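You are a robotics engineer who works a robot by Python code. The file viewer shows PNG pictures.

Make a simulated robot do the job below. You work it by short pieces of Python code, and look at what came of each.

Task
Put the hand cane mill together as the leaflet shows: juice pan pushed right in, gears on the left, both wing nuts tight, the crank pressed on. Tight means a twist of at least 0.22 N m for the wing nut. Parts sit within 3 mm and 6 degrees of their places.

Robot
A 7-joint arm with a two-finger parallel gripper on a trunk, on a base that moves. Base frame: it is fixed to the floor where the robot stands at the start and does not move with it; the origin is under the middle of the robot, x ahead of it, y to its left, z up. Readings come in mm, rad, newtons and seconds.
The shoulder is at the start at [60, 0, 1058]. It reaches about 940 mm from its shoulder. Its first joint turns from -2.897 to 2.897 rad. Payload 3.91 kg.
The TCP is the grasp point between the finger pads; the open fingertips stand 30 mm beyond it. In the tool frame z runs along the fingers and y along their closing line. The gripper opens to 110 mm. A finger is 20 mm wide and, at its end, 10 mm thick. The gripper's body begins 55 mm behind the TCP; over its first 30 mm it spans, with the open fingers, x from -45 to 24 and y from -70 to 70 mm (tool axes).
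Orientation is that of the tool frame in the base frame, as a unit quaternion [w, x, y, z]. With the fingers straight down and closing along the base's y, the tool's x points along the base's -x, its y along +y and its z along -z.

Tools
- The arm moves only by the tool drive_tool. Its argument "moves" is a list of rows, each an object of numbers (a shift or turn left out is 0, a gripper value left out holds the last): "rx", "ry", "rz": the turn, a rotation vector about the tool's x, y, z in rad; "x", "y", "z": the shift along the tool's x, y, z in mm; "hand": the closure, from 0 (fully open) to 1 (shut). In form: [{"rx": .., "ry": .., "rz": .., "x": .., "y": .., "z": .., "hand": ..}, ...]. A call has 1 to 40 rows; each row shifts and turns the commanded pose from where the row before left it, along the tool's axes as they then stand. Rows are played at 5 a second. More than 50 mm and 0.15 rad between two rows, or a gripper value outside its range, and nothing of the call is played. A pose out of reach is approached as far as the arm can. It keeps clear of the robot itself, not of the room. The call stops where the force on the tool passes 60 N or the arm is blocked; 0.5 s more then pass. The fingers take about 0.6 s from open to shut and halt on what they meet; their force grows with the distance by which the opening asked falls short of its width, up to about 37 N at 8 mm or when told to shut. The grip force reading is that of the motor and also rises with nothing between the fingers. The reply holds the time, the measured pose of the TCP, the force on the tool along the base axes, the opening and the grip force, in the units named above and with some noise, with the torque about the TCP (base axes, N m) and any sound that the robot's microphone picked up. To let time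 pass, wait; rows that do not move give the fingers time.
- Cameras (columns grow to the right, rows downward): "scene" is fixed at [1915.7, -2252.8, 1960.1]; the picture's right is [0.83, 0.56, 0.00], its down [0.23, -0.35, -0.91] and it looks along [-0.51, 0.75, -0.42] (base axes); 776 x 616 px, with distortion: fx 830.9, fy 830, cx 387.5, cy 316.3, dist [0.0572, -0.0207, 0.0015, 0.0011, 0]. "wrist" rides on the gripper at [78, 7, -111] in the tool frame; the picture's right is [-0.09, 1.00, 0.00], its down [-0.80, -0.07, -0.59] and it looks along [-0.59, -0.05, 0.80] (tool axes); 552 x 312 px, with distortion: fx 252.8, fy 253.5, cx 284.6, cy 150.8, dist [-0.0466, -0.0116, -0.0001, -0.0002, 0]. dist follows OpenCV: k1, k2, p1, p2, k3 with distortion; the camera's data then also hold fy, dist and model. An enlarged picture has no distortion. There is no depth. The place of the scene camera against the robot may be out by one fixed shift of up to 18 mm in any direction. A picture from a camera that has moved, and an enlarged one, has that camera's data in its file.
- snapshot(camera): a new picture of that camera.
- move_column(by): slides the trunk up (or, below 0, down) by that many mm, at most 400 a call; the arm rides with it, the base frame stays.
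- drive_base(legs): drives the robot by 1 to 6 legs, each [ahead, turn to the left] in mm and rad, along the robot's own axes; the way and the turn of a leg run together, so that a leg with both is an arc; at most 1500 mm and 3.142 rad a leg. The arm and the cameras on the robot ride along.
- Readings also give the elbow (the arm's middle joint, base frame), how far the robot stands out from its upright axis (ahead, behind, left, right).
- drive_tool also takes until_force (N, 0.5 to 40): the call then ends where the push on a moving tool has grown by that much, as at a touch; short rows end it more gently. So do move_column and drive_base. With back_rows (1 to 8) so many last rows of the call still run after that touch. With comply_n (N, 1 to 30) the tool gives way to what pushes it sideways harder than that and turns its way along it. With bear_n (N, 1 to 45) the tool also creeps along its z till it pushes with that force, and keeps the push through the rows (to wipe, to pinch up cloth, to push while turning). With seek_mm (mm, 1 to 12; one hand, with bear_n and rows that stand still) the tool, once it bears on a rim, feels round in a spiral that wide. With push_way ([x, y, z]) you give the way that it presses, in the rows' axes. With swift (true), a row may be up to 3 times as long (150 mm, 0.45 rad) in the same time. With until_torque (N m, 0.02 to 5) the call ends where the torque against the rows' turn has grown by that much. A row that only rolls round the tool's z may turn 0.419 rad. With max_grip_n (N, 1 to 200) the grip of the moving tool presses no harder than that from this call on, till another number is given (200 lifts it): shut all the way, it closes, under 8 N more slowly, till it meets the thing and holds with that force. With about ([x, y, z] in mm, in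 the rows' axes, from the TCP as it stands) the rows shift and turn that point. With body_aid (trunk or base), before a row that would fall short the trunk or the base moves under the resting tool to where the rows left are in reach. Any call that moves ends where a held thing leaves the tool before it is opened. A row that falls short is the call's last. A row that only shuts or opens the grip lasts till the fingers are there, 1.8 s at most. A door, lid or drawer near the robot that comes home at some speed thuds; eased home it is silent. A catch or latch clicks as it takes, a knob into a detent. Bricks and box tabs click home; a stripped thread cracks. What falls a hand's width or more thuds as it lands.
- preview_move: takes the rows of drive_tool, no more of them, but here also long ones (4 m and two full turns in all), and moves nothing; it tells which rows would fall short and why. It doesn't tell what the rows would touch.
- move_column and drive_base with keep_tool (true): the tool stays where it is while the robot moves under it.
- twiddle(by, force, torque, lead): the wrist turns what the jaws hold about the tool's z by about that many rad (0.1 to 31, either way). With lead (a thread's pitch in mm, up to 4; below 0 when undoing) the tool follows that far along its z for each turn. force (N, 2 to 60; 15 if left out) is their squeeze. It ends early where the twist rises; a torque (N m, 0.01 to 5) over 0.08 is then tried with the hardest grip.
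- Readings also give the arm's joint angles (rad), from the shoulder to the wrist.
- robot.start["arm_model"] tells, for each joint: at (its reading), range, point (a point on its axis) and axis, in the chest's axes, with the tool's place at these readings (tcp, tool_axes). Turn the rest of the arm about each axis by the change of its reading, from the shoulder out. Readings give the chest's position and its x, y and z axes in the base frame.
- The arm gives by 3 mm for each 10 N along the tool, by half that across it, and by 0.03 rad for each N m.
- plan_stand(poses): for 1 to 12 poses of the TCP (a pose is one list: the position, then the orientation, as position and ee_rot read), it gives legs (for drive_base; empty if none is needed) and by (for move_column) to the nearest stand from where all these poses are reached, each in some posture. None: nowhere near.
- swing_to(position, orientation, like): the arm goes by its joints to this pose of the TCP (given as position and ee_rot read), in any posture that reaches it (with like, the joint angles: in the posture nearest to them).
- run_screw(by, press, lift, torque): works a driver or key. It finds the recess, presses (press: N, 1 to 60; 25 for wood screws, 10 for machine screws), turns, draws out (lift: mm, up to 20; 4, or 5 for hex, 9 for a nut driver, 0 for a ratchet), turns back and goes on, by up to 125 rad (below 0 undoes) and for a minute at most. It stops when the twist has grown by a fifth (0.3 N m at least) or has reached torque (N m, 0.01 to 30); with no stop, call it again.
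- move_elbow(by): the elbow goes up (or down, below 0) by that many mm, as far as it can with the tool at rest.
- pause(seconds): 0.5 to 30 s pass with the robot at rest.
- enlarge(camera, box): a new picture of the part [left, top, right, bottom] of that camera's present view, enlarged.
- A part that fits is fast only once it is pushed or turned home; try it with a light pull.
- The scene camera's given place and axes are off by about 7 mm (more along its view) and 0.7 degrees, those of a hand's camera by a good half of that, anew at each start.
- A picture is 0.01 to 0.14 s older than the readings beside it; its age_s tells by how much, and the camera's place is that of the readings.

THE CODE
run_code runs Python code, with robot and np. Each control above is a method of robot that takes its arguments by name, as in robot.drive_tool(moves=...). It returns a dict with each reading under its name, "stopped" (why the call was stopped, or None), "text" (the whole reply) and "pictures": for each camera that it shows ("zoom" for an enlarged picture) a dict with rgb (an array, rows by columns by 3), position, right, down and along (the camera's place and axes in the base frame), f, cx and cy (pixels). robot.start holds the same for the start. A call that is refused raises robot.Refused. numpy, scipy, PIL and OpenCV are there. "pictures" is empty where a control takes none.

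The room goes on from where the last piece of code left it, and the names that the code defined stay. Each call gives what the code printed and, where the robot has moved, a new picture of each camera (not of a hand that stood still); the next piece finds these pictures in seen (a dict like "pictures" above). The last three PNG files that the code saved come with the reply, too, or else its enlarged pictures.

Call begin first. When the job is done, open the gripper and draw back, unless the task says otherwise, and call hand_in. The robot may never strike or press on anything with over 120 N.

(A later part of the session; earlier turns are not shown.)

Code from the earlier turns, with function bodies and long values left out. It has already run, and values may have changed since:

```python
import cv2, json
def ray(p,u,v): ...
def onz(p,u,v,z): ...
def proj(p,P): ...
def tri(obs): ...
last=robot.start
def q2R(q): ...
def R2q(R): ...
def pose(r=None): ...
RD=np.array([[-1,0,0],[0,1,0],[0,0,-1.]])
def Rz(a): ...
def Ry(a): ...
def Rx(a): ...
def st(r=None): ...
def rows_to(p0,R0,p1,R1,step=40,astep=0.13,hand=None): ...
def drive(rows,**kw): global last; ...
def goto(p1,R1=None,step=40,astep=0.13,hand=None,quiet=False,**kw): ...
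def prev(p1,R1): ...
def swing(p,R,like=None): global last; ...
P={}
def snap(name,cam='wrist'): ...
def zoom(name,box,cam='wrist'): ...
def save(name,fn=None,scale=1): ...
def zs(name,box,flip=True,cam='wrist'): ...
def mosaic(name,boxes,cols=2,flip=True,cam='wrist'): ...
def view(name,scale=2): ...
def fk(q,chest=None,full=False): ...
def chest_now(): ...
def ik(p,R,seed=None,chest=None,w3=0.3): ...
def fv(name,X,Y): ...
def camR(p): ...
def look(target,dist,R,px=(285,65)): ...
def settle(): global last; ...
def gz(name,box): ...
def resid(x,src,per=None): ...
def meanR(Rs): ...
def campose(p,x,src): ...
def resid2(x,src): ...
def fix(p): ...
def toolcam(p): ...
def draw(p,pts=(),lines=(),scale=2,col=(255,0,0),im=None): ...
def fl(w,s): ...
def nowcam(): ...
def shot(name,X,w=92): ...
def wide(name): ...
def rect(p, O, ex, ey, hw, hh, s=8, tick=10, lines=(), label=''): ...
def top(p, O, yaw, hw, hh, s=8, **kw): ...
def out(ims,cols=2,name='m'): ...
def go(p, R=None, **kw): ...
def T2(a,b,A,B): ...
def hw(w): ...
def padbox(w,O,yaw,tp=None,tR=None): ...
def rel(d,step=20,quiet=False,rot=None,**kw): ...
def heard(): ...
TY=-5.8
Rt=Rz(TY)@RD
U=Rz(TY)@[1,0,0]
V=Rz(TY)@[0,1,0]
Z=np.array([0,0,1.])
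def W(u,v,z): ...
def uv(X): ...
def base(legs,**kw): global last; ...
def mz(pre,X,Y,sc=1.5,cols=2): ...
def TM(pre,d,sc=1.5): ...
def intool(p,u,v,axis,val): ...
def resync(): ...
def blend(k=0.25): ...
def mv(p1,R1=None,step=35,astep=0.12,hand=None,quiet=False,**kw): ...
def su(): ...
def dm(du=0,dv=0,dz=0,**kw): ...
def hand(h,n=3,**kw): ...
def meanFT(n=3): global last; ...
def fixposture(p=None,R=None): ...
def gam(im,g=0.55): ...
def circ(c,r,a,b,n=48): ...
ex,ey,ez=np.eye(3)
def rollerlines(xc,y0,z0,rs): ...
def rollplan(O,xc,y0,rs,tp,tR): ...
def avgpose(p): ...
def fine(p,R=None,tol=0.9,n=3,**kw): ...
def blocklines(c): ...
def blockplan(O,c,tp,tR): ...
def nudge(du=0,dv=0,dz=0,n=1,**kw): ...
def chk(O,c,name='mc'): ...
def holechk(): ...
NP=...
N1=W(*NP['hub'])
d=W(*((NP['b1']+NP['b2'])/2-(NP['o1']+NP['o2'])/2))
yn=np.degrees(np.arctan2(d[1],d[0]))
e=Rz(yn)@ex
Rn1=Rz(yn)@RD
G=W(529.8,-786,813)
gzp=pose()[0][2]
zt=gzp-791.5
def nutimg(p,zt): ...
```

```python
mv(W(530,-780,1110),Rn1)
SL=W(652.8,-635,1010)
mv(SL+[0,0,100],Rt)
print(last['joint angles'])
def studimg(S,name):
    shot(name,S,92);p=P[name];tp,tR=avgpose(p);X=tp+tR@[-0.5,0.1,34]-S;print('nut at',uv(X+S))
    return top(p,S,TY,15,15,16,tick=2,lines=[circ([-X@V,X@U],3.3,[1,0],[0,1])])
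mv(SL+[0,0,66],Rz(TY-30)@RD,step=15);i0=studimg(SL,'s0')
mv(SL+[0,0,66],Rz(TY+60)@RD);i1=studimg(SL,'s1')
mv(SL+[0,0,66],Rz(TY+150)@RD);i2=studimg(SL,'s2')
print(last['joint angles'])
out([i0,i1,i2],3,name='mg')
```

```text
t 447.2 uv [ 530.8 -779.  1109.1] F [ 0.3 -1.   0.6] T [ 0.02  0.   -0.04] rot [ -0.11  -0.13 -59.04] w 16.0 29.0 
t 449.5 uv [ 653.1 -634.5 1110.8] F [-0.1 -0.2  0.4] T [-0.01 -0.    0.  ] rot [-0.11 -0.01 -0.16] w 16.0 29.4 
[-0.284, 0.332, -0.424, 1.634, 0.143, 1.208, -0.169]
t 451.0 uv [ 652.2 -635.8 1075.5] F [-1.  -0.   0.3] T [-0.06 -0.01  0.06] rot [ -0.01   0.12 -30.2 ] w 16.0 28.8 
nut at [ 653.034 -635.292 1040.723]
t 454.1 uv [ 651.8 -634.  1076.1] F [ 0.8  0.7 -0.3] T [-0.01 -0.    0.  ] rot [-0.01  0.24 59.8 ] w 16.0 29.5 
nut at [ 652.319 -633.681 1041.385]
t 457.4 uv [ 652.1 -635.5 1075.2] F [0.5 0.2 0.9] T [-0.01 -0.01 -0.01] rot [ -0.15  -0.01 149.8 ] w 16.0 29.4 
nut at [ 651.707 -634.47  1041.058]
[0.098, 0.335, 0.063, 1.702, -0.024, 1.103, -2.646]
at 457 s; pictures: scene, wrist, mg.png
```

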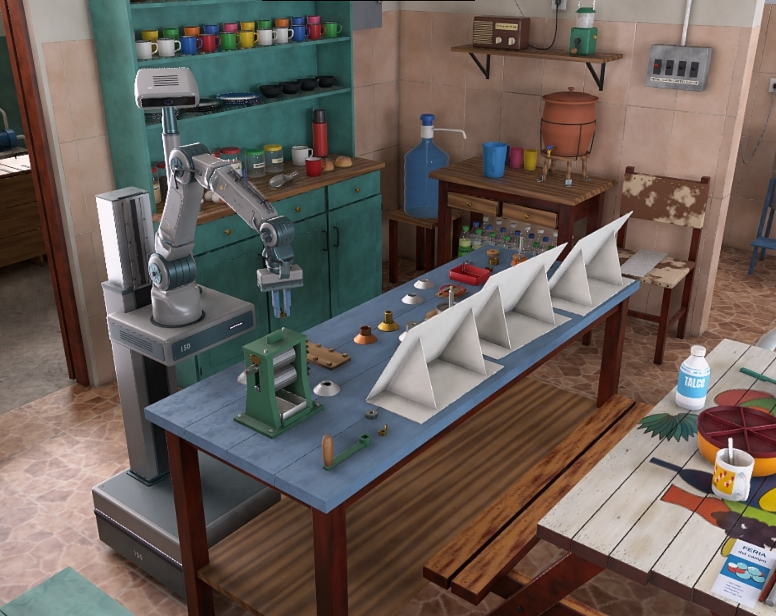

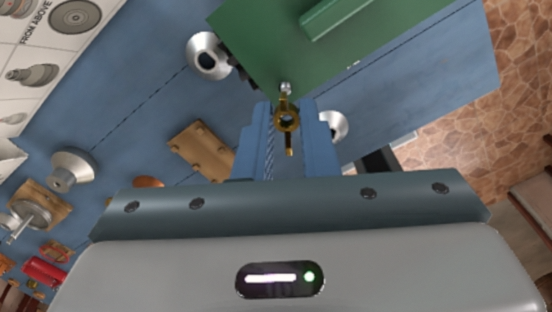

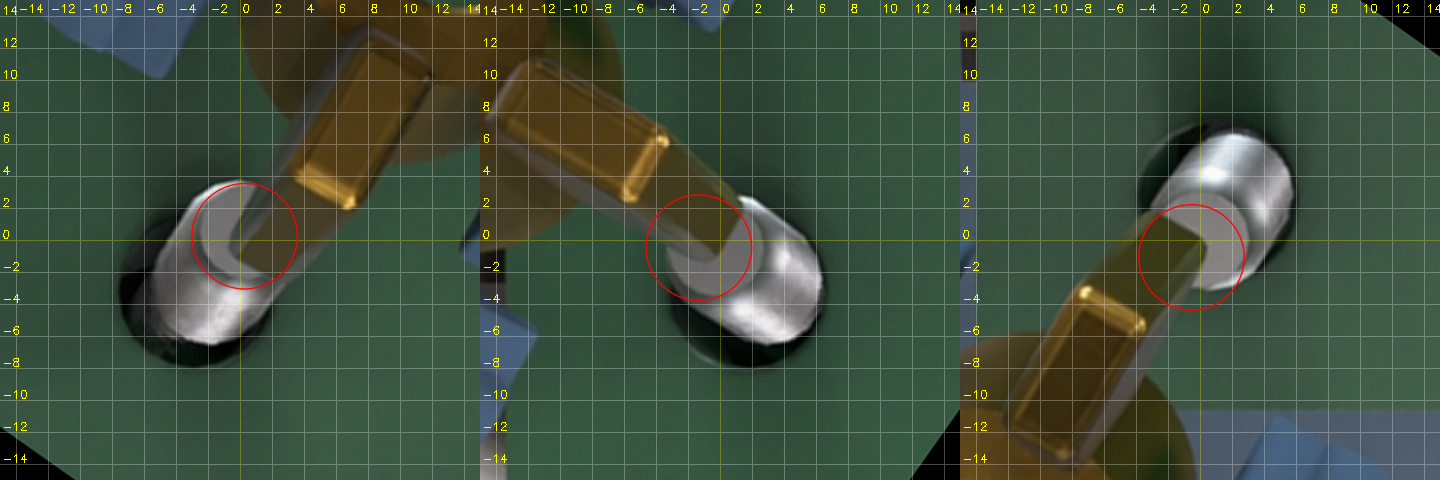

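```python
Rs=Rz(TY+150)@RD
off=Rs@np.array([-0.5,0.1,0])
T0=SL-off
mv(T0+[0,0,39],Rs,step=8);fine(T0+[0,0,38],Rs,tol=0.8,n=4)
shot('g1',SL,92);print(uv(avgpose(P['g1'])[0]),uv(T0))
r=nudge(0,0,-10,n=10,until_force=3);meanFT(1)
shot('g2',SL,92)
out([P['g1']['rgb'],P['g2']['rgb']],name='mg')
zs('s1',[262,310,312,348],False,'scene')
```

```text
t 458.6 uv [ 653.7 -635.9 1048.3] F [ 0.6 -0.  -0.9] T [ 0.02 -0.02  0.02] rot [ -0.15  -0.01 149.8 ] w 16.0 29.6 
t 460.6 uv [ 653.3 -633.2 1047. ] F [-0.1  0.4 -0.3] T [-0.01 -0.03  0.01] rot [ -0.32   0.14 149.8 ] w 16.0 28.9 
[ 653.915 -632.694 1047.386] [ 653.283 -635.163 1010.   ]
t 462.4 uv [ 653.6 -634.1 1045.2] F [0.7 0.1 0.9] T [-0.03 -0.02  0.  ] rot [ -0.16   0.15 149.8 ] w 16.0 29.5 stopped in row 6: the force on the tool changed by as much as was aske
mean F [0.35 0.19 0.34] T [ 0.012 -0.019 -0.01 ] at [ 653.5 -634.1 1045.2]
s1 (616, 776, 3)
at 463 s; pictures: scene, wrist, mg.png, s1.png
```

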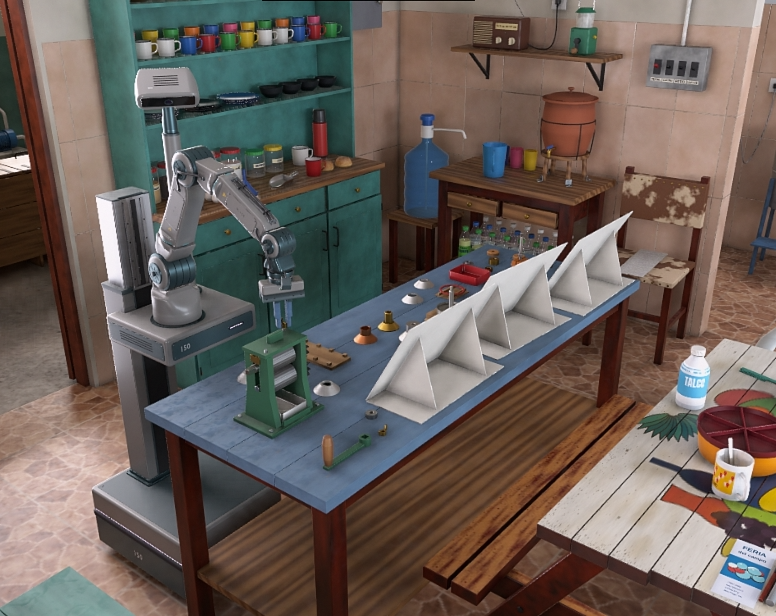

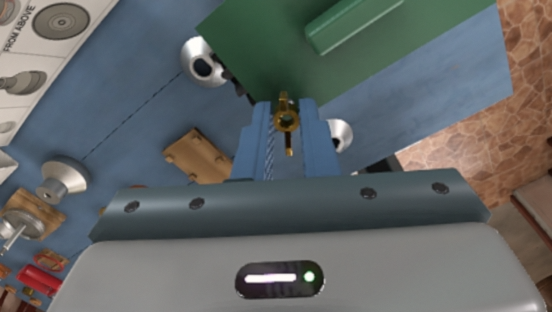

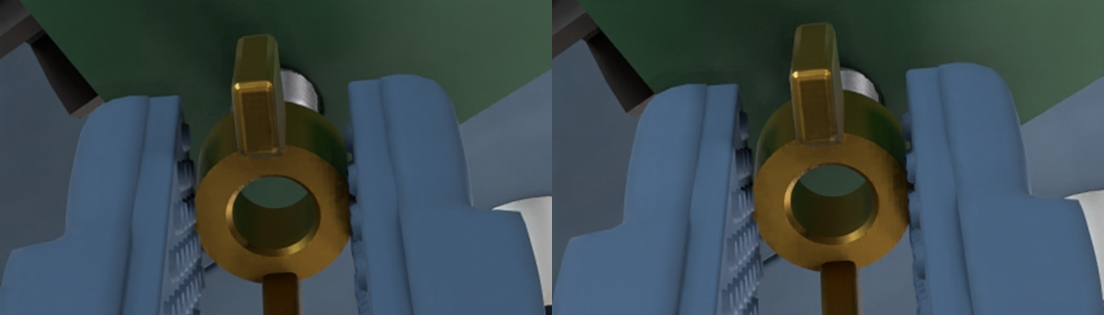

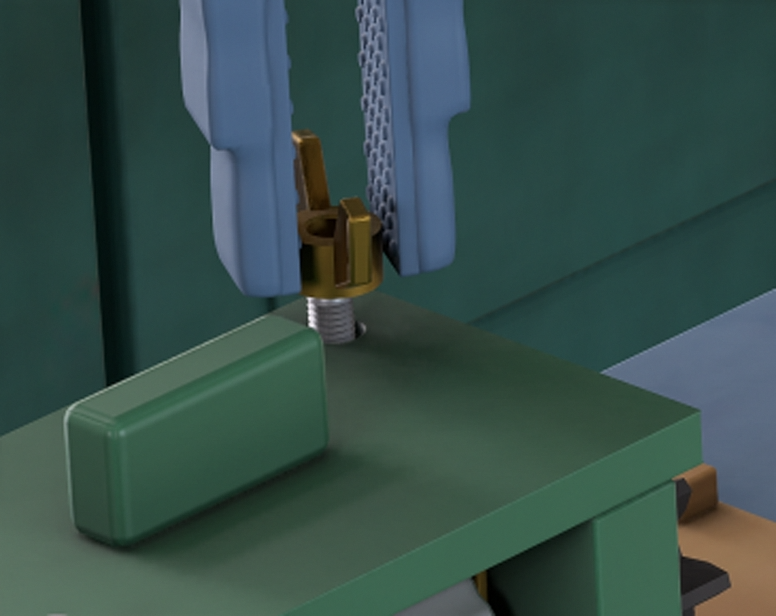

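```python
def footimg(p,nut,label=''):
    tp,tR=avgpose(p);zt_=tp[2]-1000.7
    return gam(rect(toolcam(p),[nut[0],nut[1],zt_],-ey,ex,12,12,25,tick=2,lines=[circ([0,0],4,[1,0],[0,1]),circ([0,0],5,[1,0],[0,1])],label=label),0.8)
out([footimg(P['g1'],[-0.5,0.1]),footimg(P['g2'],[-0.5,0.1]),footimg(P['s2'],[-0.5,0.1])],3,name='mg')
print(uv(pose()[1]@ex),uv(pose()[1]@ey))
```

```text
[ 0.864 -0.503  0.003] [-0.503 -0.864  0.001]
at 463 s; pictures: mg.png
```

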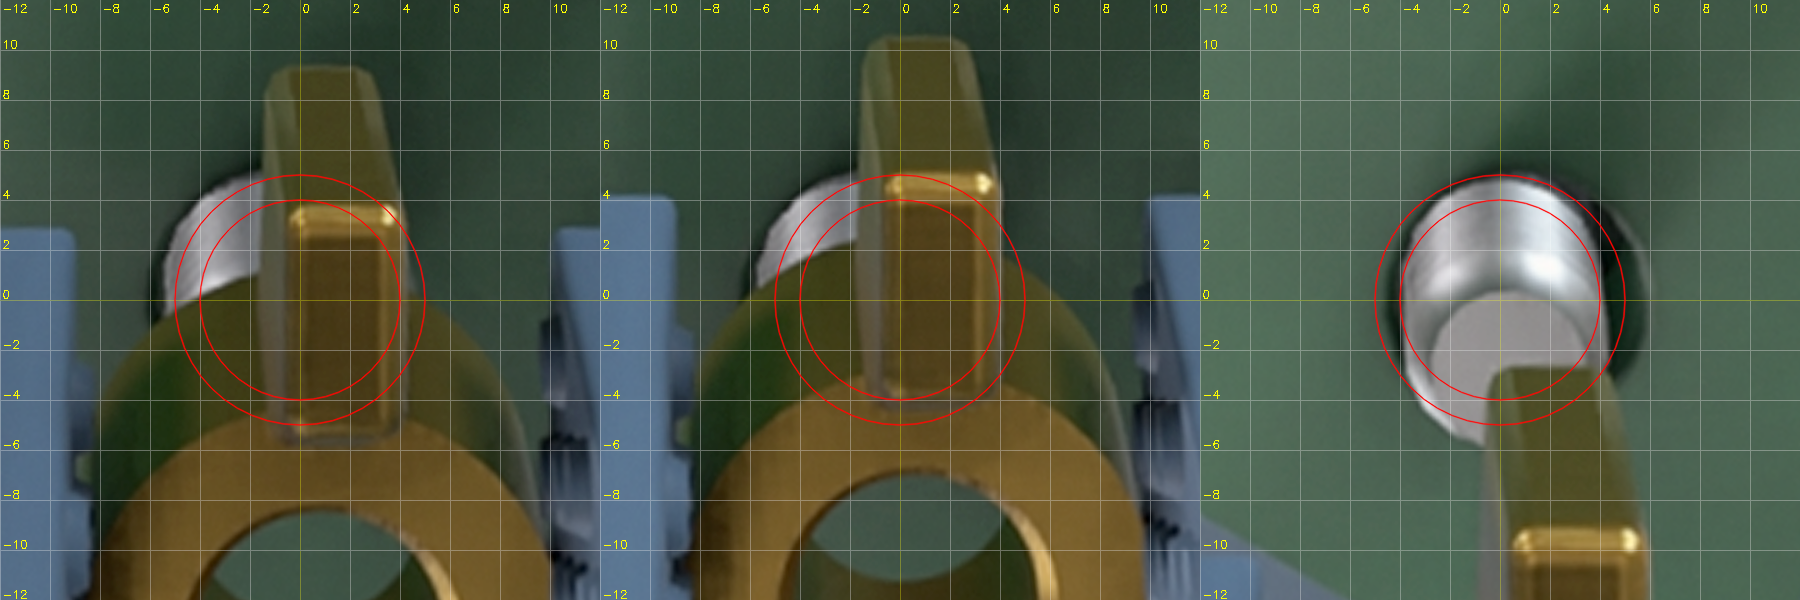

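```python
r=drive([dict(x=1.1/5,y=1.8/5)]*5+[dict(x=0)]*2,bear_n=2.5);resync();su();meanFT(1)
shot('g2',SL,92)
out([footimg(P['g2'],[-0.5,0.1])],3,name='mg')
zs('s1',[262,310,312,348],False,'scene')
```

```text
t 464.4 uv [ 653.8 -635.3 1042.9] F [ 0.2 -0.2  0.4] T [-0.01 -0.   -0.03] rot [ -0.32   0.14 149.8 ] w 16.0 29.6 
mean F [ 0.91 -0.35  0.85] T [-0.037 -0.034 -0.02 ] at [ 653.9 -635.4 1042.9]
s1 (616, 776, 3)
at 465 s; pictures: scene, wrist, mg.png, s1.png
```

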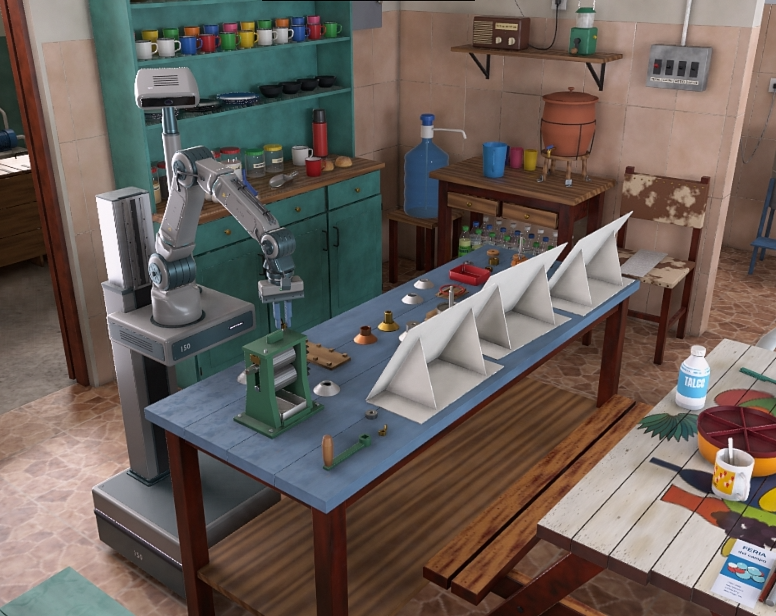

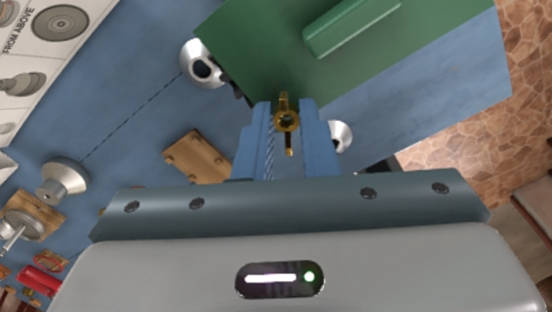

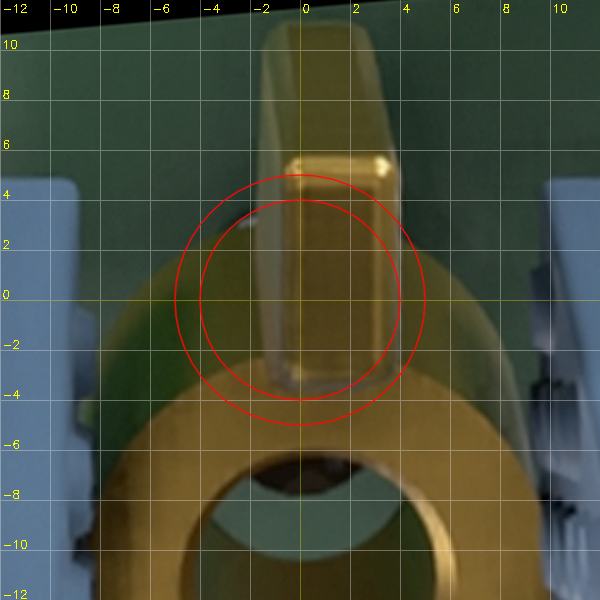

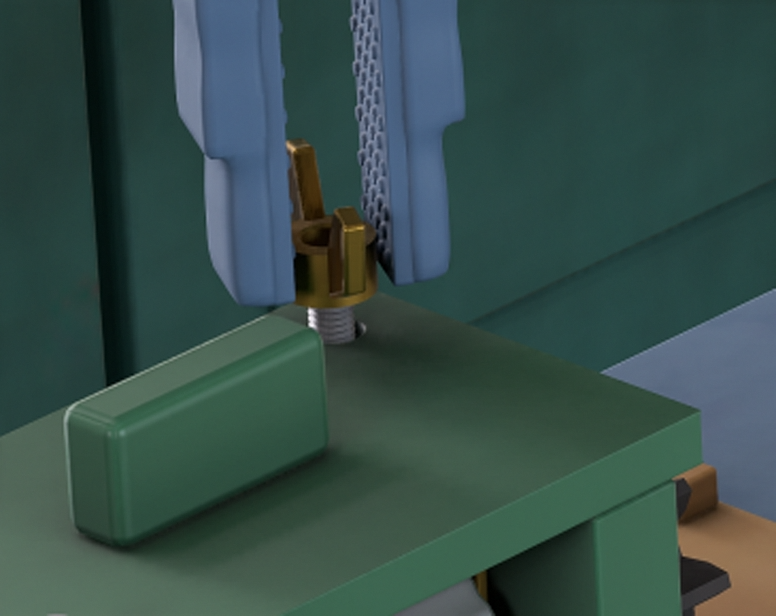

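```python
def roll(a,per=0.3,dz=0,**kw):
    n=int(np.ceil(abs(a)/per));r=drive([dict(rz=a/n,z=dz/n)]*n,**kw);resync();su();print('    q',last['joint angles']);return r
r=roll(2.6,per=0.2,bear_n=4,until_torque=0.15);meanFT(1)
if not r['stopped']:
    r=roll(2.6,per=0.2,bear_n=4,until_torque=0.15);meanFT(1)
zs('s1',[262,310,312,348],False,'scene')
```

```text
t 468.1 uv [ 651.  -635.2 1039.8] F [-5.   1.5  2.4] T [-0.06  0.1   0.  ] rot [-0.23 -0.01  0.64] w 16.0 29.4 
    q [-0.253, 0.396, -0.387, 1.751, 0.168, 1.03, -0.208]
mean F [-4.36  1.04  2.92] T [-0.004  0.14   0.01 ] at [ 651.  -635.2 1039.8]
t 471.7 uv [ 654.4 -634.7 1039.7] F [0.9 2.5 3.1] T [ 0.08 -0.05  0.07] rot [   0.15    0.01 -148.32] w 15.9 29.1 
    q [-0.623, 0.529, -0.911, 1.747, 0.466, 1.098, 2.145]
mean F [0.9  2.36 3.14] T [ 0.057 -0.065  0.   ] at [ 654.4 -634.7 1039.7]
s1 (616, 776, 3)
at 472 s; pictures: scene, wrist, s1.png
```

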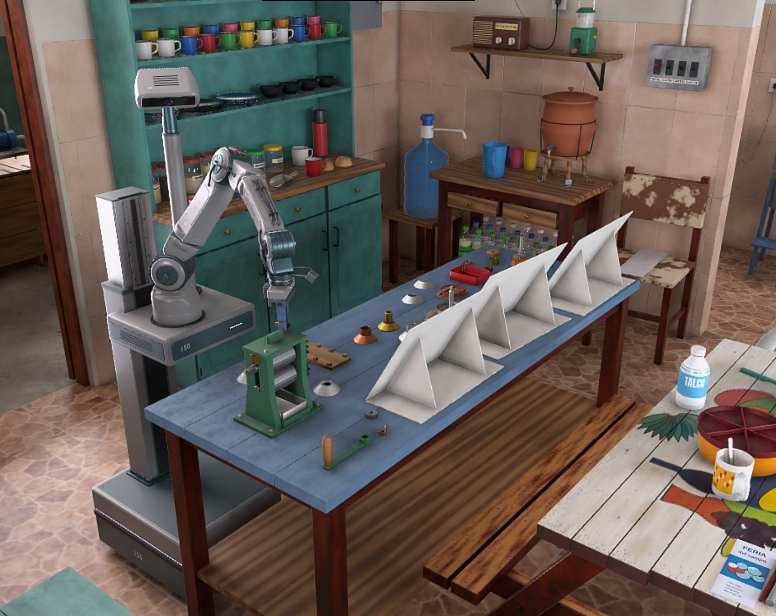

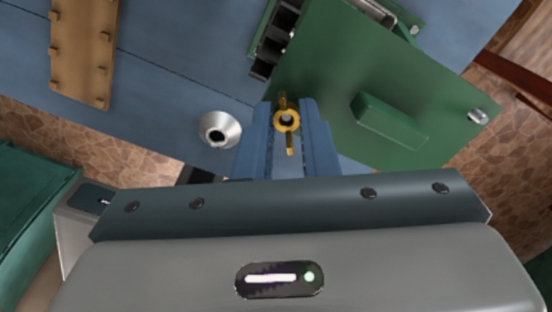

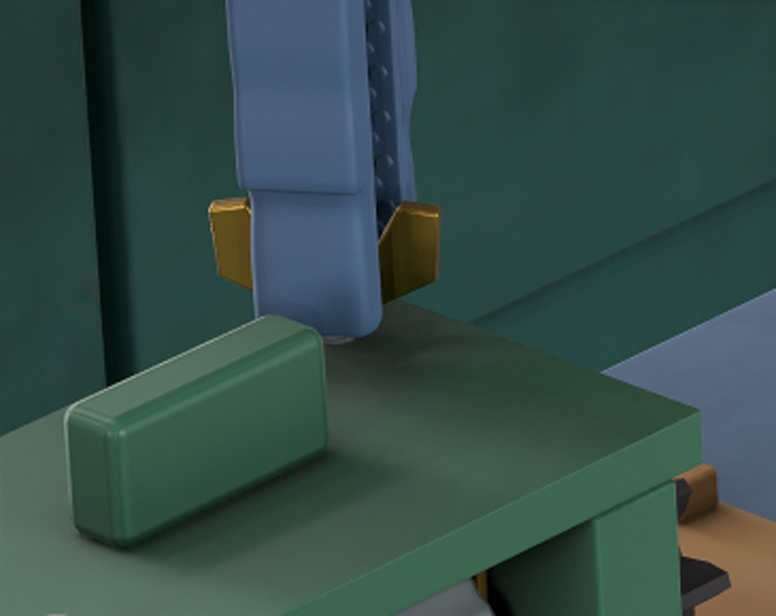

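```python
r=nudge(0,0,3,n=4,until_force=7);meanFT(2)
```

```text
t 473.2 uv [ 654.4 -634.7 1039.7] F [-0.6  3.4 -3.6] T [ 0.02 -0.05 -0.03] rot [   0.15    0.01 -148.18] w 15.9 28.7 
mean F [ 0.53  3.   -4.  ] T [ 0.04  -0.051 -0.045] at [ 654.4 -634.7 1039.7]
at 474 s; pictures: scene, wrist
```

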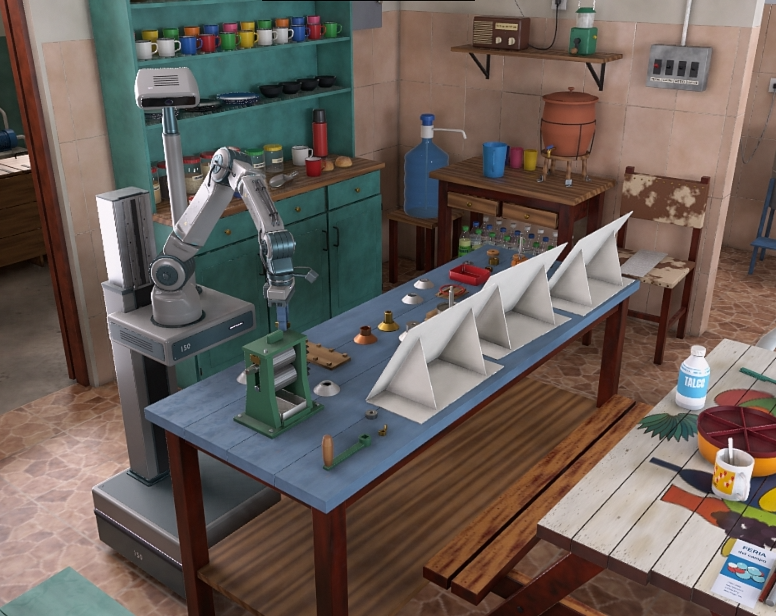

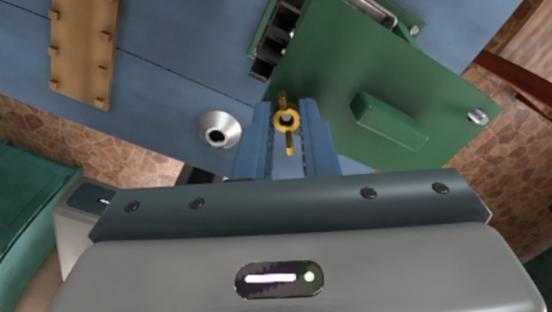

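```python
def yawnow():
    R=pose()[1];x=-(R@ex);return np.degrees(np.arctan2(x[1],x[0]))-TY
def regrip(S,z,back=np.pi,grip=16):
    drive([dict(hand=hw(50))]+[dict(x=0)]*1);resync()
    p,R=pose();y=yawnow();Rv=Rz(TY+y)@RD
    T=np.array([S[0],S[1],z])
    if np.linalg.norm(T-p)>1.5: drive(rows_to(p,R,T,Rv))
    n=int(np.ceil(abs(back)/0.4));drive([dict(rz=-back/n)]*n);resync()
    Rv=Rz(TY+y+np.degrees(back))@RD
    fine(T,Rv,tol=1.2,n=2)
    drive([dict(hand=1),dict(x=0)],max_grip_n=grip);su()
nudge(0,0,-1.3)
regrip(SL,1039.2)
shot('g1',pose()[0]+[0,0,-22],92)
r=roll(np.radians(yawnow()+90),per=0.25,bear_n=2,until_torque=0.15);meanFT(1)
shot('g2',pose()[0]+[0,0,-22],92)
out([nutimg(P['g1'],22.7),nutimg(P['g2'],22.7)],name='mg')
```

```text
t 474.5 uv [ 654.3 -634.7 1039.7] F [ 2.2  0.2 -1.7] T [ 0.03 -0.03 -0.03] rot [   0.32   -0.14 -148.18] w 15.9 29.5 
t 478.1 uv [ 653.6 -634.7 1039.5] F [-0.3  0.8 -0.5] T [-0.03 -0.02 -0.02] rot [ 0.24 -0.1  31.68] w 50.0 0.0 
t 480.5 uv [ 654.  -634.5 1039.2] F [2.2 0.8 0.3] T [ 0.07 -0.07 -0.03] rot [ 0.24 -0.22 31.68] w 16.1 14.5 
t 482.9 uv [ 653.9 -635.5 1038.5] F [-1.4  1.4  0.7] T [0.03 0.03 0.06] rot [  0.24   0.39 -90.2 ] w 15.1 14.3 
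    q [-0.438, 0.445, -0.644, 1.749, 0.311, 1.052, 1.26]
mean F [-1.6   2.28  0.71] T [ 0.072 -0.013  0.03 ] at [ 653.9 -635.5 1038.5]
at 483 s; pictures: scene, wrist, mg.png
```

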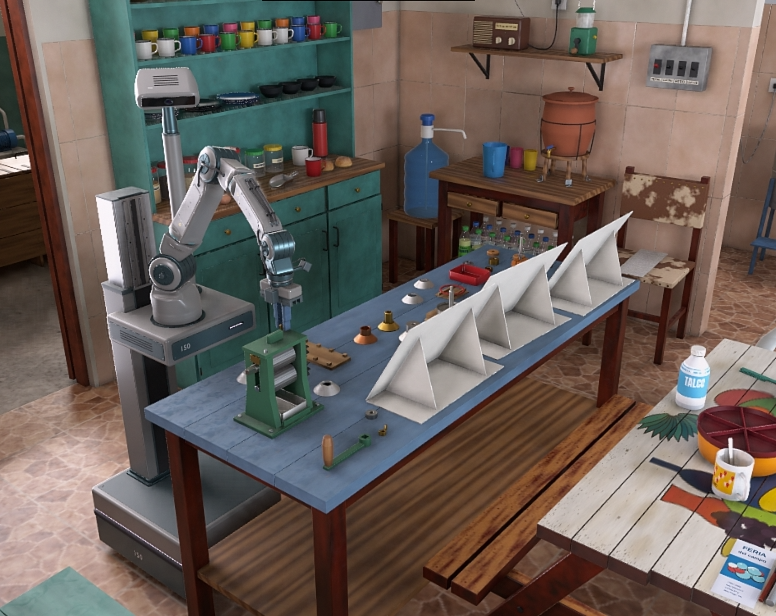

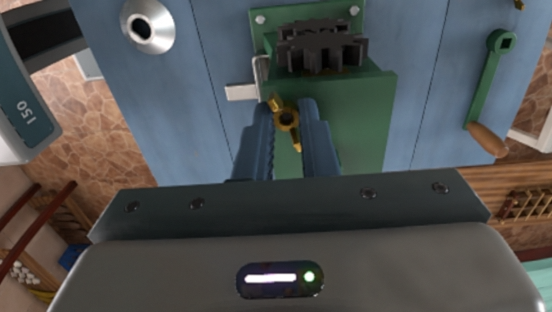

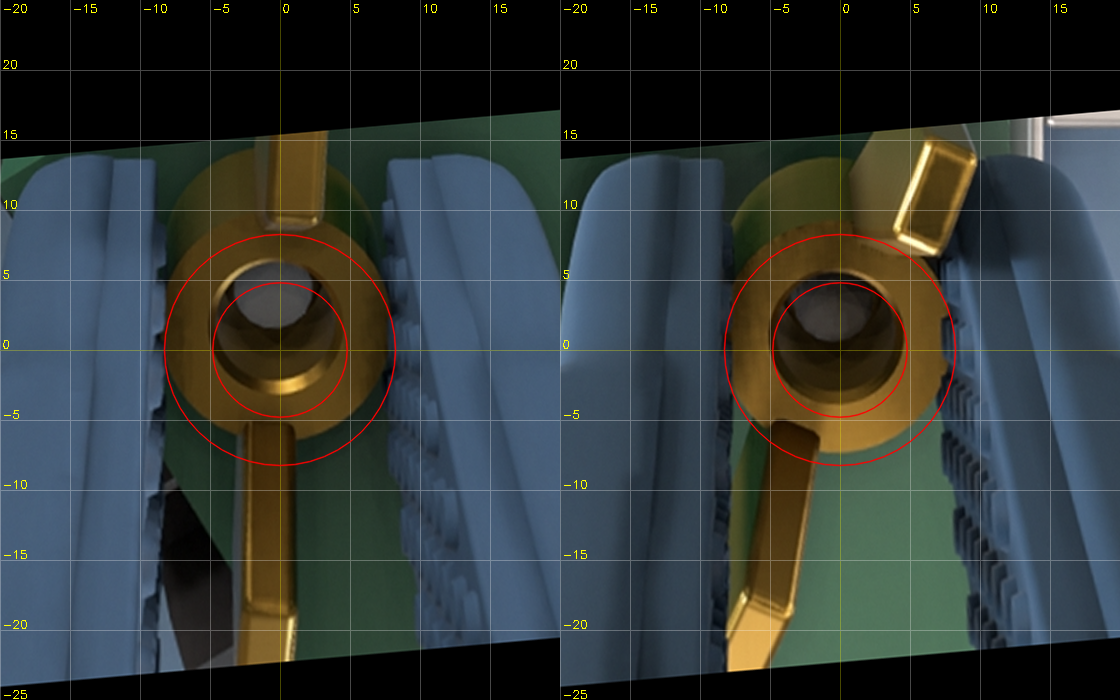

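```python
from scipy.optimize import minimize
WING=np.array([[7,1.5],[19.5,9],[19.8,20.3],[13.5,22.3],[7,11]])
def nutmask(p,c,ang,sc=0.5):
    # c: middle of the nut's underside, world; ang: wings' direction, degrees
    e=Rz(ang)@ex;n=Rz(ang)@ey;h,w=p['rgb'].shape[:2];M=np.zeros((h,w),np.uint8)
    parts=[np.vstack([circ(c,8.25,e,n,20),circ(c+11*Z,8.25,e,n,20)])]
    for s in (1,-1): parts.append(np.array([c+s*r*e+z*Z+t*n for r,z in WING for t in (-1.75,1.75)]))
    for X in parts:
        u=cv2.convexHull(proj(p,X).astype(np.float32))[:,0];cv2.fillConvexPoly(M,np.round(u*16).astype(np.int32),255,cv2.LINE_AA,4)
    return M/255.
def gold(p):
    im=cv2.GaussianBlur(p['rgb'],(0,0),1).astype(float);r,g,b=im[...,0],im[...,1],im[...,2]
    return np.clip(((r-b)/(r+g+b+15)-0.06)*12,0,1)*np.clip((r/(g+1)-0.85)*6,0,1)
def fitnut(c,ang,name='nf',span=40):
    p=shot(name,c+11*Z,130);G=gold(p)
    def cost(x):
        M=nutmask(p,c+np.array([x[0],x[1],0]),x[2]*5);return -(M*(G-0.3)).sum()
    a0=min(np.arange(ang-span,ang+span+1,8),key=lambda a:cost([0,0,a/5]))
    r=minimize(cost,[0,0,a0/5],method='Nelder-Mead',options=dict(xatol=0.05,fatol=1,initial_simplex=np.array([0,0,a0/5])+np.vstack([np.zeros(3),np.eye(3)])))
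    cc_=c+np.array([r.x[0],r.x[1],0]);a=r.x[2]*5
    M=nutmask(p,cc_,a);im=p['rgb'].copy();cs,_=cv2.findContours((M>0.5).astype(np.uint8),cv2.RETR_EXTERNAL,cv2.CHAIN_APPROX_NONE);cv2.drawContours(im,cs,-1,(255,0,0),1)
    return cc_,a,im,(M*G).sum()/M.sum()
drive([dict(hand=hw(50)),dict(x=0)]);resync();su()
nz=1004.5
c,a,im,sc=fitnut(np.array([SL[0],SL[1],nz]),TY-72);print(uv(c),a-TY,sc)
out([im,(np.dstack([gold(P['nf'])]*3)*255).astype(np.uint8)],name='mg')
zs('s1',[262,310,312,348],False,'scene')
```

```text
t 484.2 uv [ 654.3 -636.1 1037.6] F [ 0.4  0.  -0.5] T [-0.04  0.02 -0.01] rot [  0.11   0.39 -90.52] w 50.5 0.0 
[ 653.966 -634.829 1004.5  ] -68.60121714905077 0.8049245643875164
s1 (616, 776, 3)
at 484 s; pictures: scene, wrist, mg.png, s1.png
```

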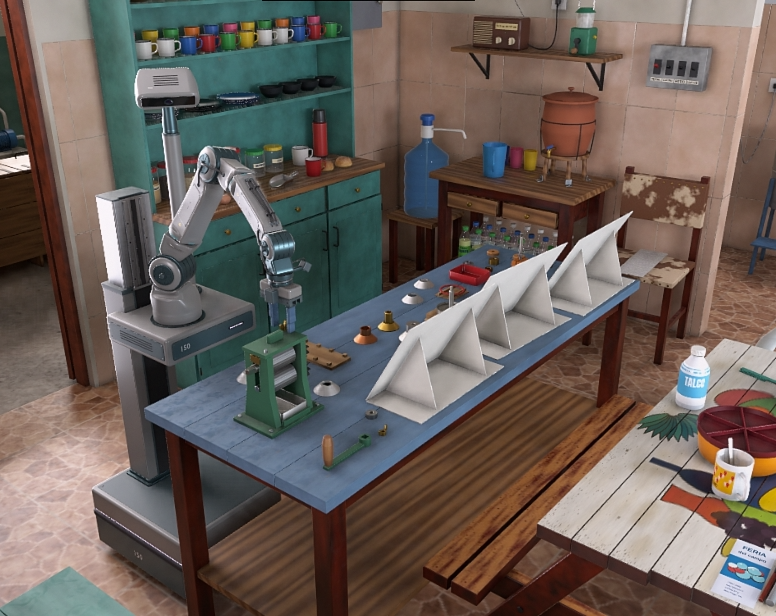

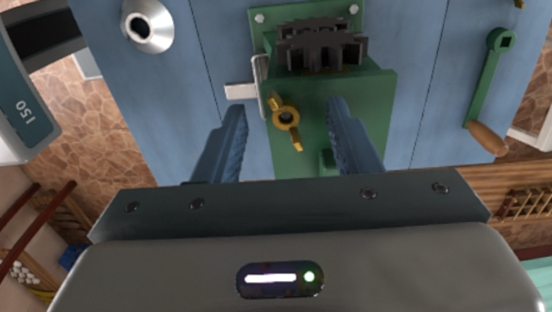

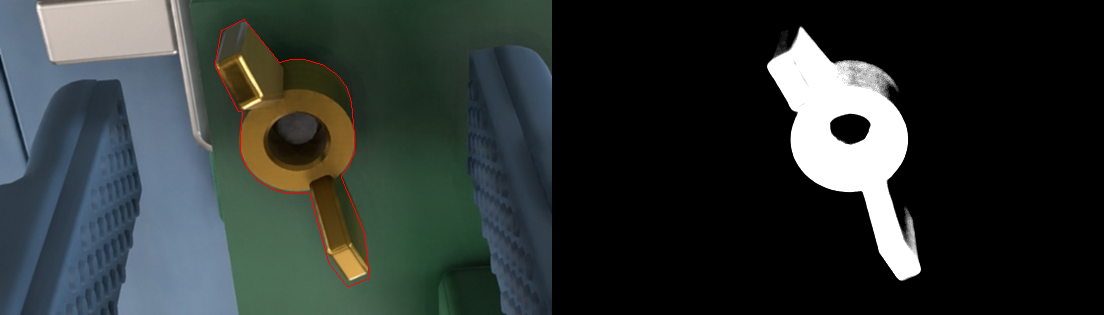

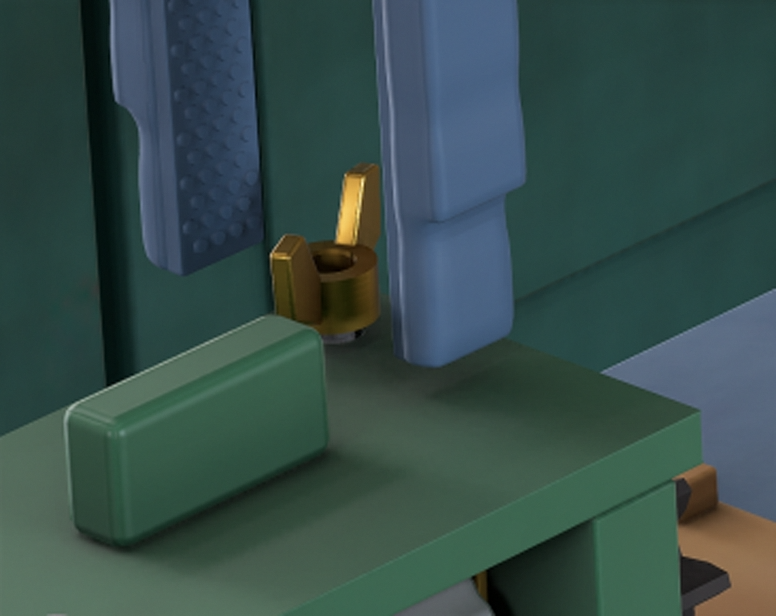

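```python
def stroke(S,nz,a,ylo=-95,grip=30,tq=0.16,per=0.2,turn=None):
    # jaws are open; a: wings' direction against the table
    y=yawnow();ya=a+180*np.round((85-a)/180)
    if ya>135: ya-=180
    back=np.radians(ya-y);n=max(1,int(np.ceil(abs(back)/0.4)))
    T=np.array([S[0],S[1],nz+33.5]);p,R=pose()
    if np.linalg.norm(T-p)>2: drive(rows_to(p,R,T,Rz(TY+y)@RD))
    drive([dict(rz=-back/n)]*n);resync()
    fine(T,Rz(TY+ya)@RD,tol=1.0,n=2)
    drive([dict(hand=1),dict(x=0)],max_grip_n=grip);su()
    r=roll(turn if turn is not None else min(np.radians(ya-ylo),3.6),per=per,bear_n=2,until_torque=tq)
    return r,ya
def release(S,nz):
    y=yawnow();drive([dict(hand=hw(50)),dict(x=0)]);resync()
    c,a,im,sc=fitnut(np.array([S[0],S[1],nz]),TY+y+5);print('  nut',uv(c).round(1),round(a-TY,1),'hand',round(y,1),round(sc,2))
    return c,a-TY,im
a=-68.6;nz=1003.8;SL=W(653.1,-635.0,1010);ims=[]
for i in range(3):
    r,ya=stroke(SL,nz,a)
    if r['stopped']: break
    nz=max(1000.7,nz-0.65)
    c,a,im=release(SL,nz);ims.append(im)
if ims: out(ims,3,name='mg')
zs('s1',[262,310,312,348],False,'scene')
```

```text
t 487.3 uv [ 652.  -634.9 1037.9] F [-0.1 -0.1 -0.5] T [-0.01 -0.03 -0.01] rot [ -0.4   -0.02 111.07] w 50.5 0.0 
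t 488.9 uv [ 652.5 -634.7 1037.8] F [2.2 1.1 0.5] T [ 0.04 -0.03 -0.03] rot [ -0.4   -0.02 111.07] w 15.9 28.7 
t 493.0 uv [ 653.8 -635.5 1036.8] F [ 2.8 -1.6  3.3] T [-0.03  0.04  0.  ] rot [ -0.24  -0.4  -95.4 ] w 15.9 29.0 
    q [-0.419, 0.435, -0.604, 1.758, 0.274, 1.031, 1.381]
  nut [ 653.6 -634.9 1003.2] -93.4 hand -95.4 0.83
t 497.1 uv [ 653.4 -635.  1035.4] F [ 0.4  0.2 -0.8] T [ 0.   -0.02  0.02] rot [-0.13 -0.01 86.39] w 49.7 0.1 
t 498.7 uv [ 653.  -635.1 1035.2] F [-0.8  0.   0.6] T [ 0.   -0.01  0.02] rot [-0.01  0.13 86.39] w 16.0 28.8 
t 502.4 uv [ 653.7 -635.8 1034.3] F [-0.9 -5.9  2.2] T [-0.17 -0.07  0.06] rot [ -0.51  -0.15 -95.32] w 16.0 28.8 
    q [-0.367, 0.429, -0.538, 1.754, 0.243, 1.03, 1.407]
  nut [ 652.7 -633.7 1002.5] -94.3 hand -95.3 0.82
t 507.2 uv [ 653.5 -633.7 1034.1] F [ 0.7 -0.3 -1.3] T [ 0.   -0.04  0.04] rot [ 0.01 -0.13 85.41] w 49.6 0.0 
t 508.7 uv [ 652.  -634.3 1034.7] F [-1.4  0.9  0.3] T [ 0.02 -0.04 -0.01] rot [-0.38  0.11 85.5 ] w 15.9 29.1 
t 512.4 uv [ 652.9 -637.3 1033.9] F [-1.3 -5.4 -0.2] T [-0.03  0.05  0.01] rot [ -0.24  -0.4  -95.48] w 15.9 29.4 
    q [-0.33, 0.419, -0.485, 1.759, 0.215, 1.016, 1.429]
  nut [ 653.2 -635.1 1001.8] -93.1 hand -95.5 0.82
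s1 (616, 776, 3)
at 514 s; pictures: scene, wrist, mg.png, s1.png
```

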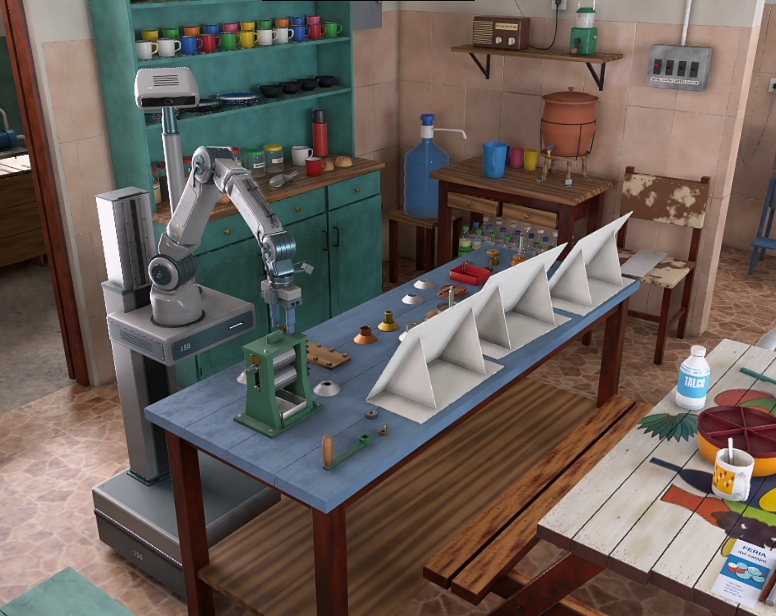

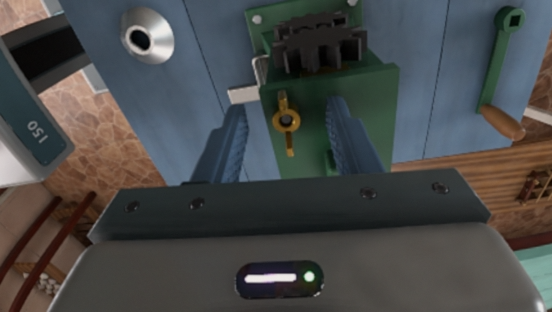

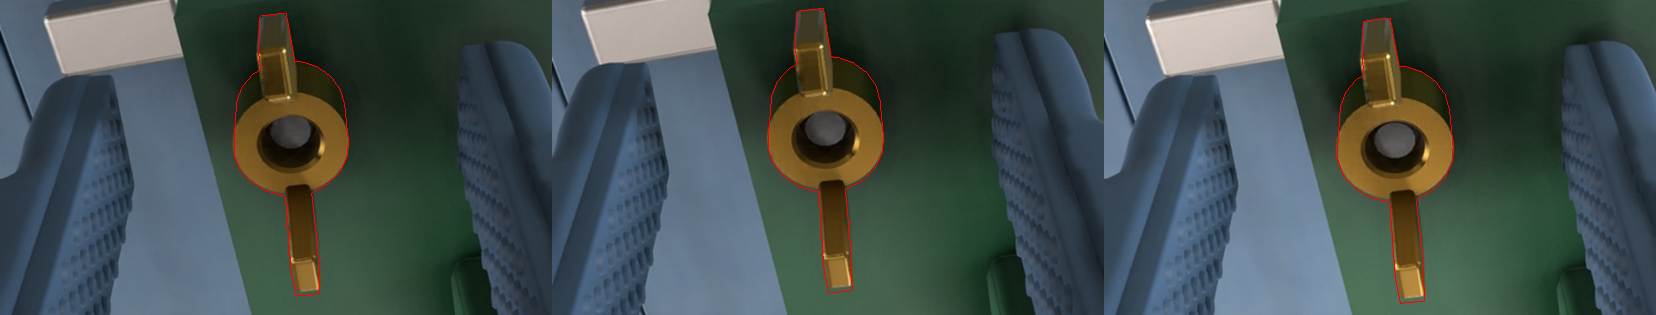

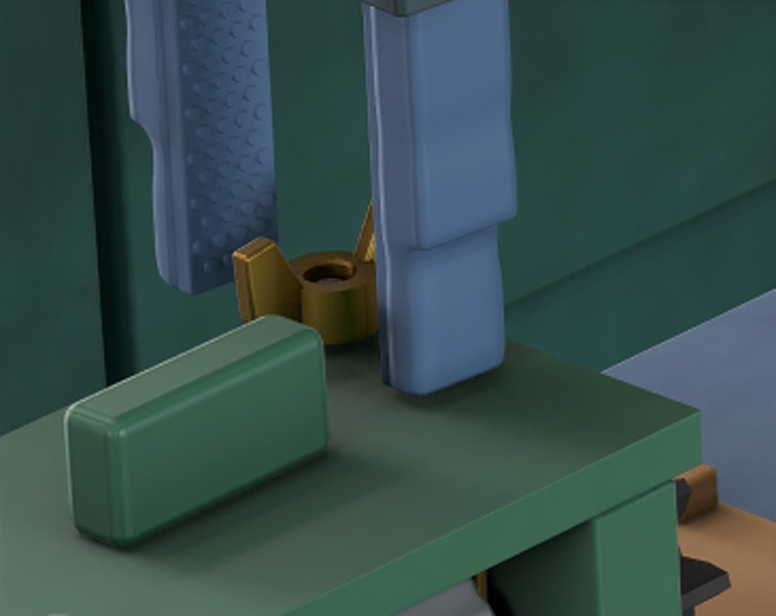

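```python
ims=[]
for i in range(4):
    r,ya=stroke(SL,nz,a,per=0.12)
    if r['stopped']: break
    nz=max(1000.7,nz-0.65)
    c,a,im=release(SL,nz);ims.append(im)
print(last['text'])
meanFT(3)
shot('g2',pose()[0]+[0,0,-22],110)
out([nutimg(P['g2'],22.7)],name='mg')
zs('s1',[262,310,312,348],False,'scene')
```

```text
t 517.5 uv [ 654.1 -635.8 1035.7] F [ 0.7 -0.3  0.5] T [-0.03 -0.    0.01] rot [-0.39  0.23 86.88] w 49.5 0.1 
t 518.9 uv [ 654.3 -634.8 1036.1] F [-1.4  0.1 -0.8] T [-0.03  0.01  0.  ] rot [-0.39  0.23 86.72] w 15.9 29.6 
t 524.7 uv [ 653.3 -635.1 1035.3] F [-0.8 -1.4  2.2] T [0.01 0.01 0.02] rot [ -0.26   0.12 -95.4 ] w 15.9 29.6 
    q [-0.297, 0.414, -0.445, 1.752, 0.202, 1.023, 1.438]
  nut [ 652.9 -635.1 1001.2] -95.0 hand -95.4 0.81
t 528.6 uv [ 654.5 -634.8 1034.9] F [-0.1  0.1 -0.3] T [ 0.01  0.02 -0.05] rot [ 0.13 -0.12 85.09] w 50.2 0.1 
t 530.2 uv [ 654.2 -635.  1035.6] F [-3.5  0.6  0.2] T [-0.02  0.01  0.  ] rot [ 0.24  0.26 85.09] w 16.0 29.1 
t 536.0 uv [ 653.  -636.4 1033.6] F [-4.7 -3.5  1.1] T [-0.01  0.03  0.02] rot [ -0.52   0.1  -95.32] w 16.0 29.5 
    q [-0.276, 0.414, -0.421, 1.751, 0.192, 1.025, 1.447]
  nut [ 653.1 -635.1 1000.7] -94.6 hand -95.3 0.81
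t 540.2 uv [ 652.  -633.6 1034.9] F [0.3 0.1 0.4] T [ 0.   -0.04 -0.02] rot [ 0.    0.   85.09] w 50.1 0.1 
t 541.8 uv [ 654.7 -633.8 1032.8] F [2.2 0.9 0. ] T [-0.03 -0.03 -0.02] rot [-0.12 -0.13 85.09] w 15.9 29.3 
t 547.9 uv [ 653.3 -634.2 1032.6] F [2.7 1.2 1.7] T [-0.   -0.09  0.13] rot [  0.14  -0.25 -94.91] w 14.9 25.8 
    q [-0.262, 0.405, -0.396, 1.763, 0.18, 1.007, 1.454]
  nut [ 653.4 -634.5 1000.7] -72.4 hand -94.9 0.77
t 551.9 uv [ 652.8 -635.9 1034.4] F [-0.3 -0.1  1.3] T [ 0.03  0.   -0.01] rot [ -0.13  -0.01 107.66] w 49.7 0.0 
t 553.7 uv [ 653.3 -635.7 1034.1] F [ 3.7 -0.3  0.7] T [0.   0.   0.01] rot [ -0.27  -0.01 107.66] w 15.8 29.4 
t 555.9 uv [ 654.1 -634.8 1032.8] F [0.4 0.6 0. ] T [ 0.08 -0.03 -0.08] rot [-0.37 -0.02 73.21] w 15.1 26.0 stopped in row 6: the torque grew by the amount asked; the commanded p
    q [0.195, 0.386, 0.188, 1.763, -0.089, 0.997, -1.253]
time: 555.9
position: [586.6, -697.7, 1032.8]
ee_rot: [0.0, -0.555, 0.832, -0.003]
force: [0.5, 0.6, 0.0]
wrist_torque: [0.08, -0.04, -0.08]
grip_width: 15.1
gripper_force: 26.0
joint angles: [0.195, 0.386, 0.188, 1.763, -0.089, 0.997, -1.253]
elbow: [270.4, -669.7, 1398.6]
joints allow a turn about the tool's z of: [5.236, -2.618]
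trunk travel left (down, up): [-502.0, 108.0]
robot x, y, heading: [41.7, -617.9, -0.104]
stands out: [612.0, 257.0, 258.0, 258.0]
chest position: [39.6, -615.4, 1055.9]
chest axes: [[0.9947, -0.1029, 0.0], [0.1029, 0.9947, -0.0001], [0.0, 0.0001, 1.0]]
stopped in row 6: the torque grew by the amount asked; the commanded pose is now the measured one
mean F [-0.11 -0.36  0.05] T [ 0.011 -0.006 -0.037] at [ 654.1 -634.8 1032.8]
s1 (616, 776, 3)
at 557 s; pictures: scene, wrist, mg.png, s1.png
```

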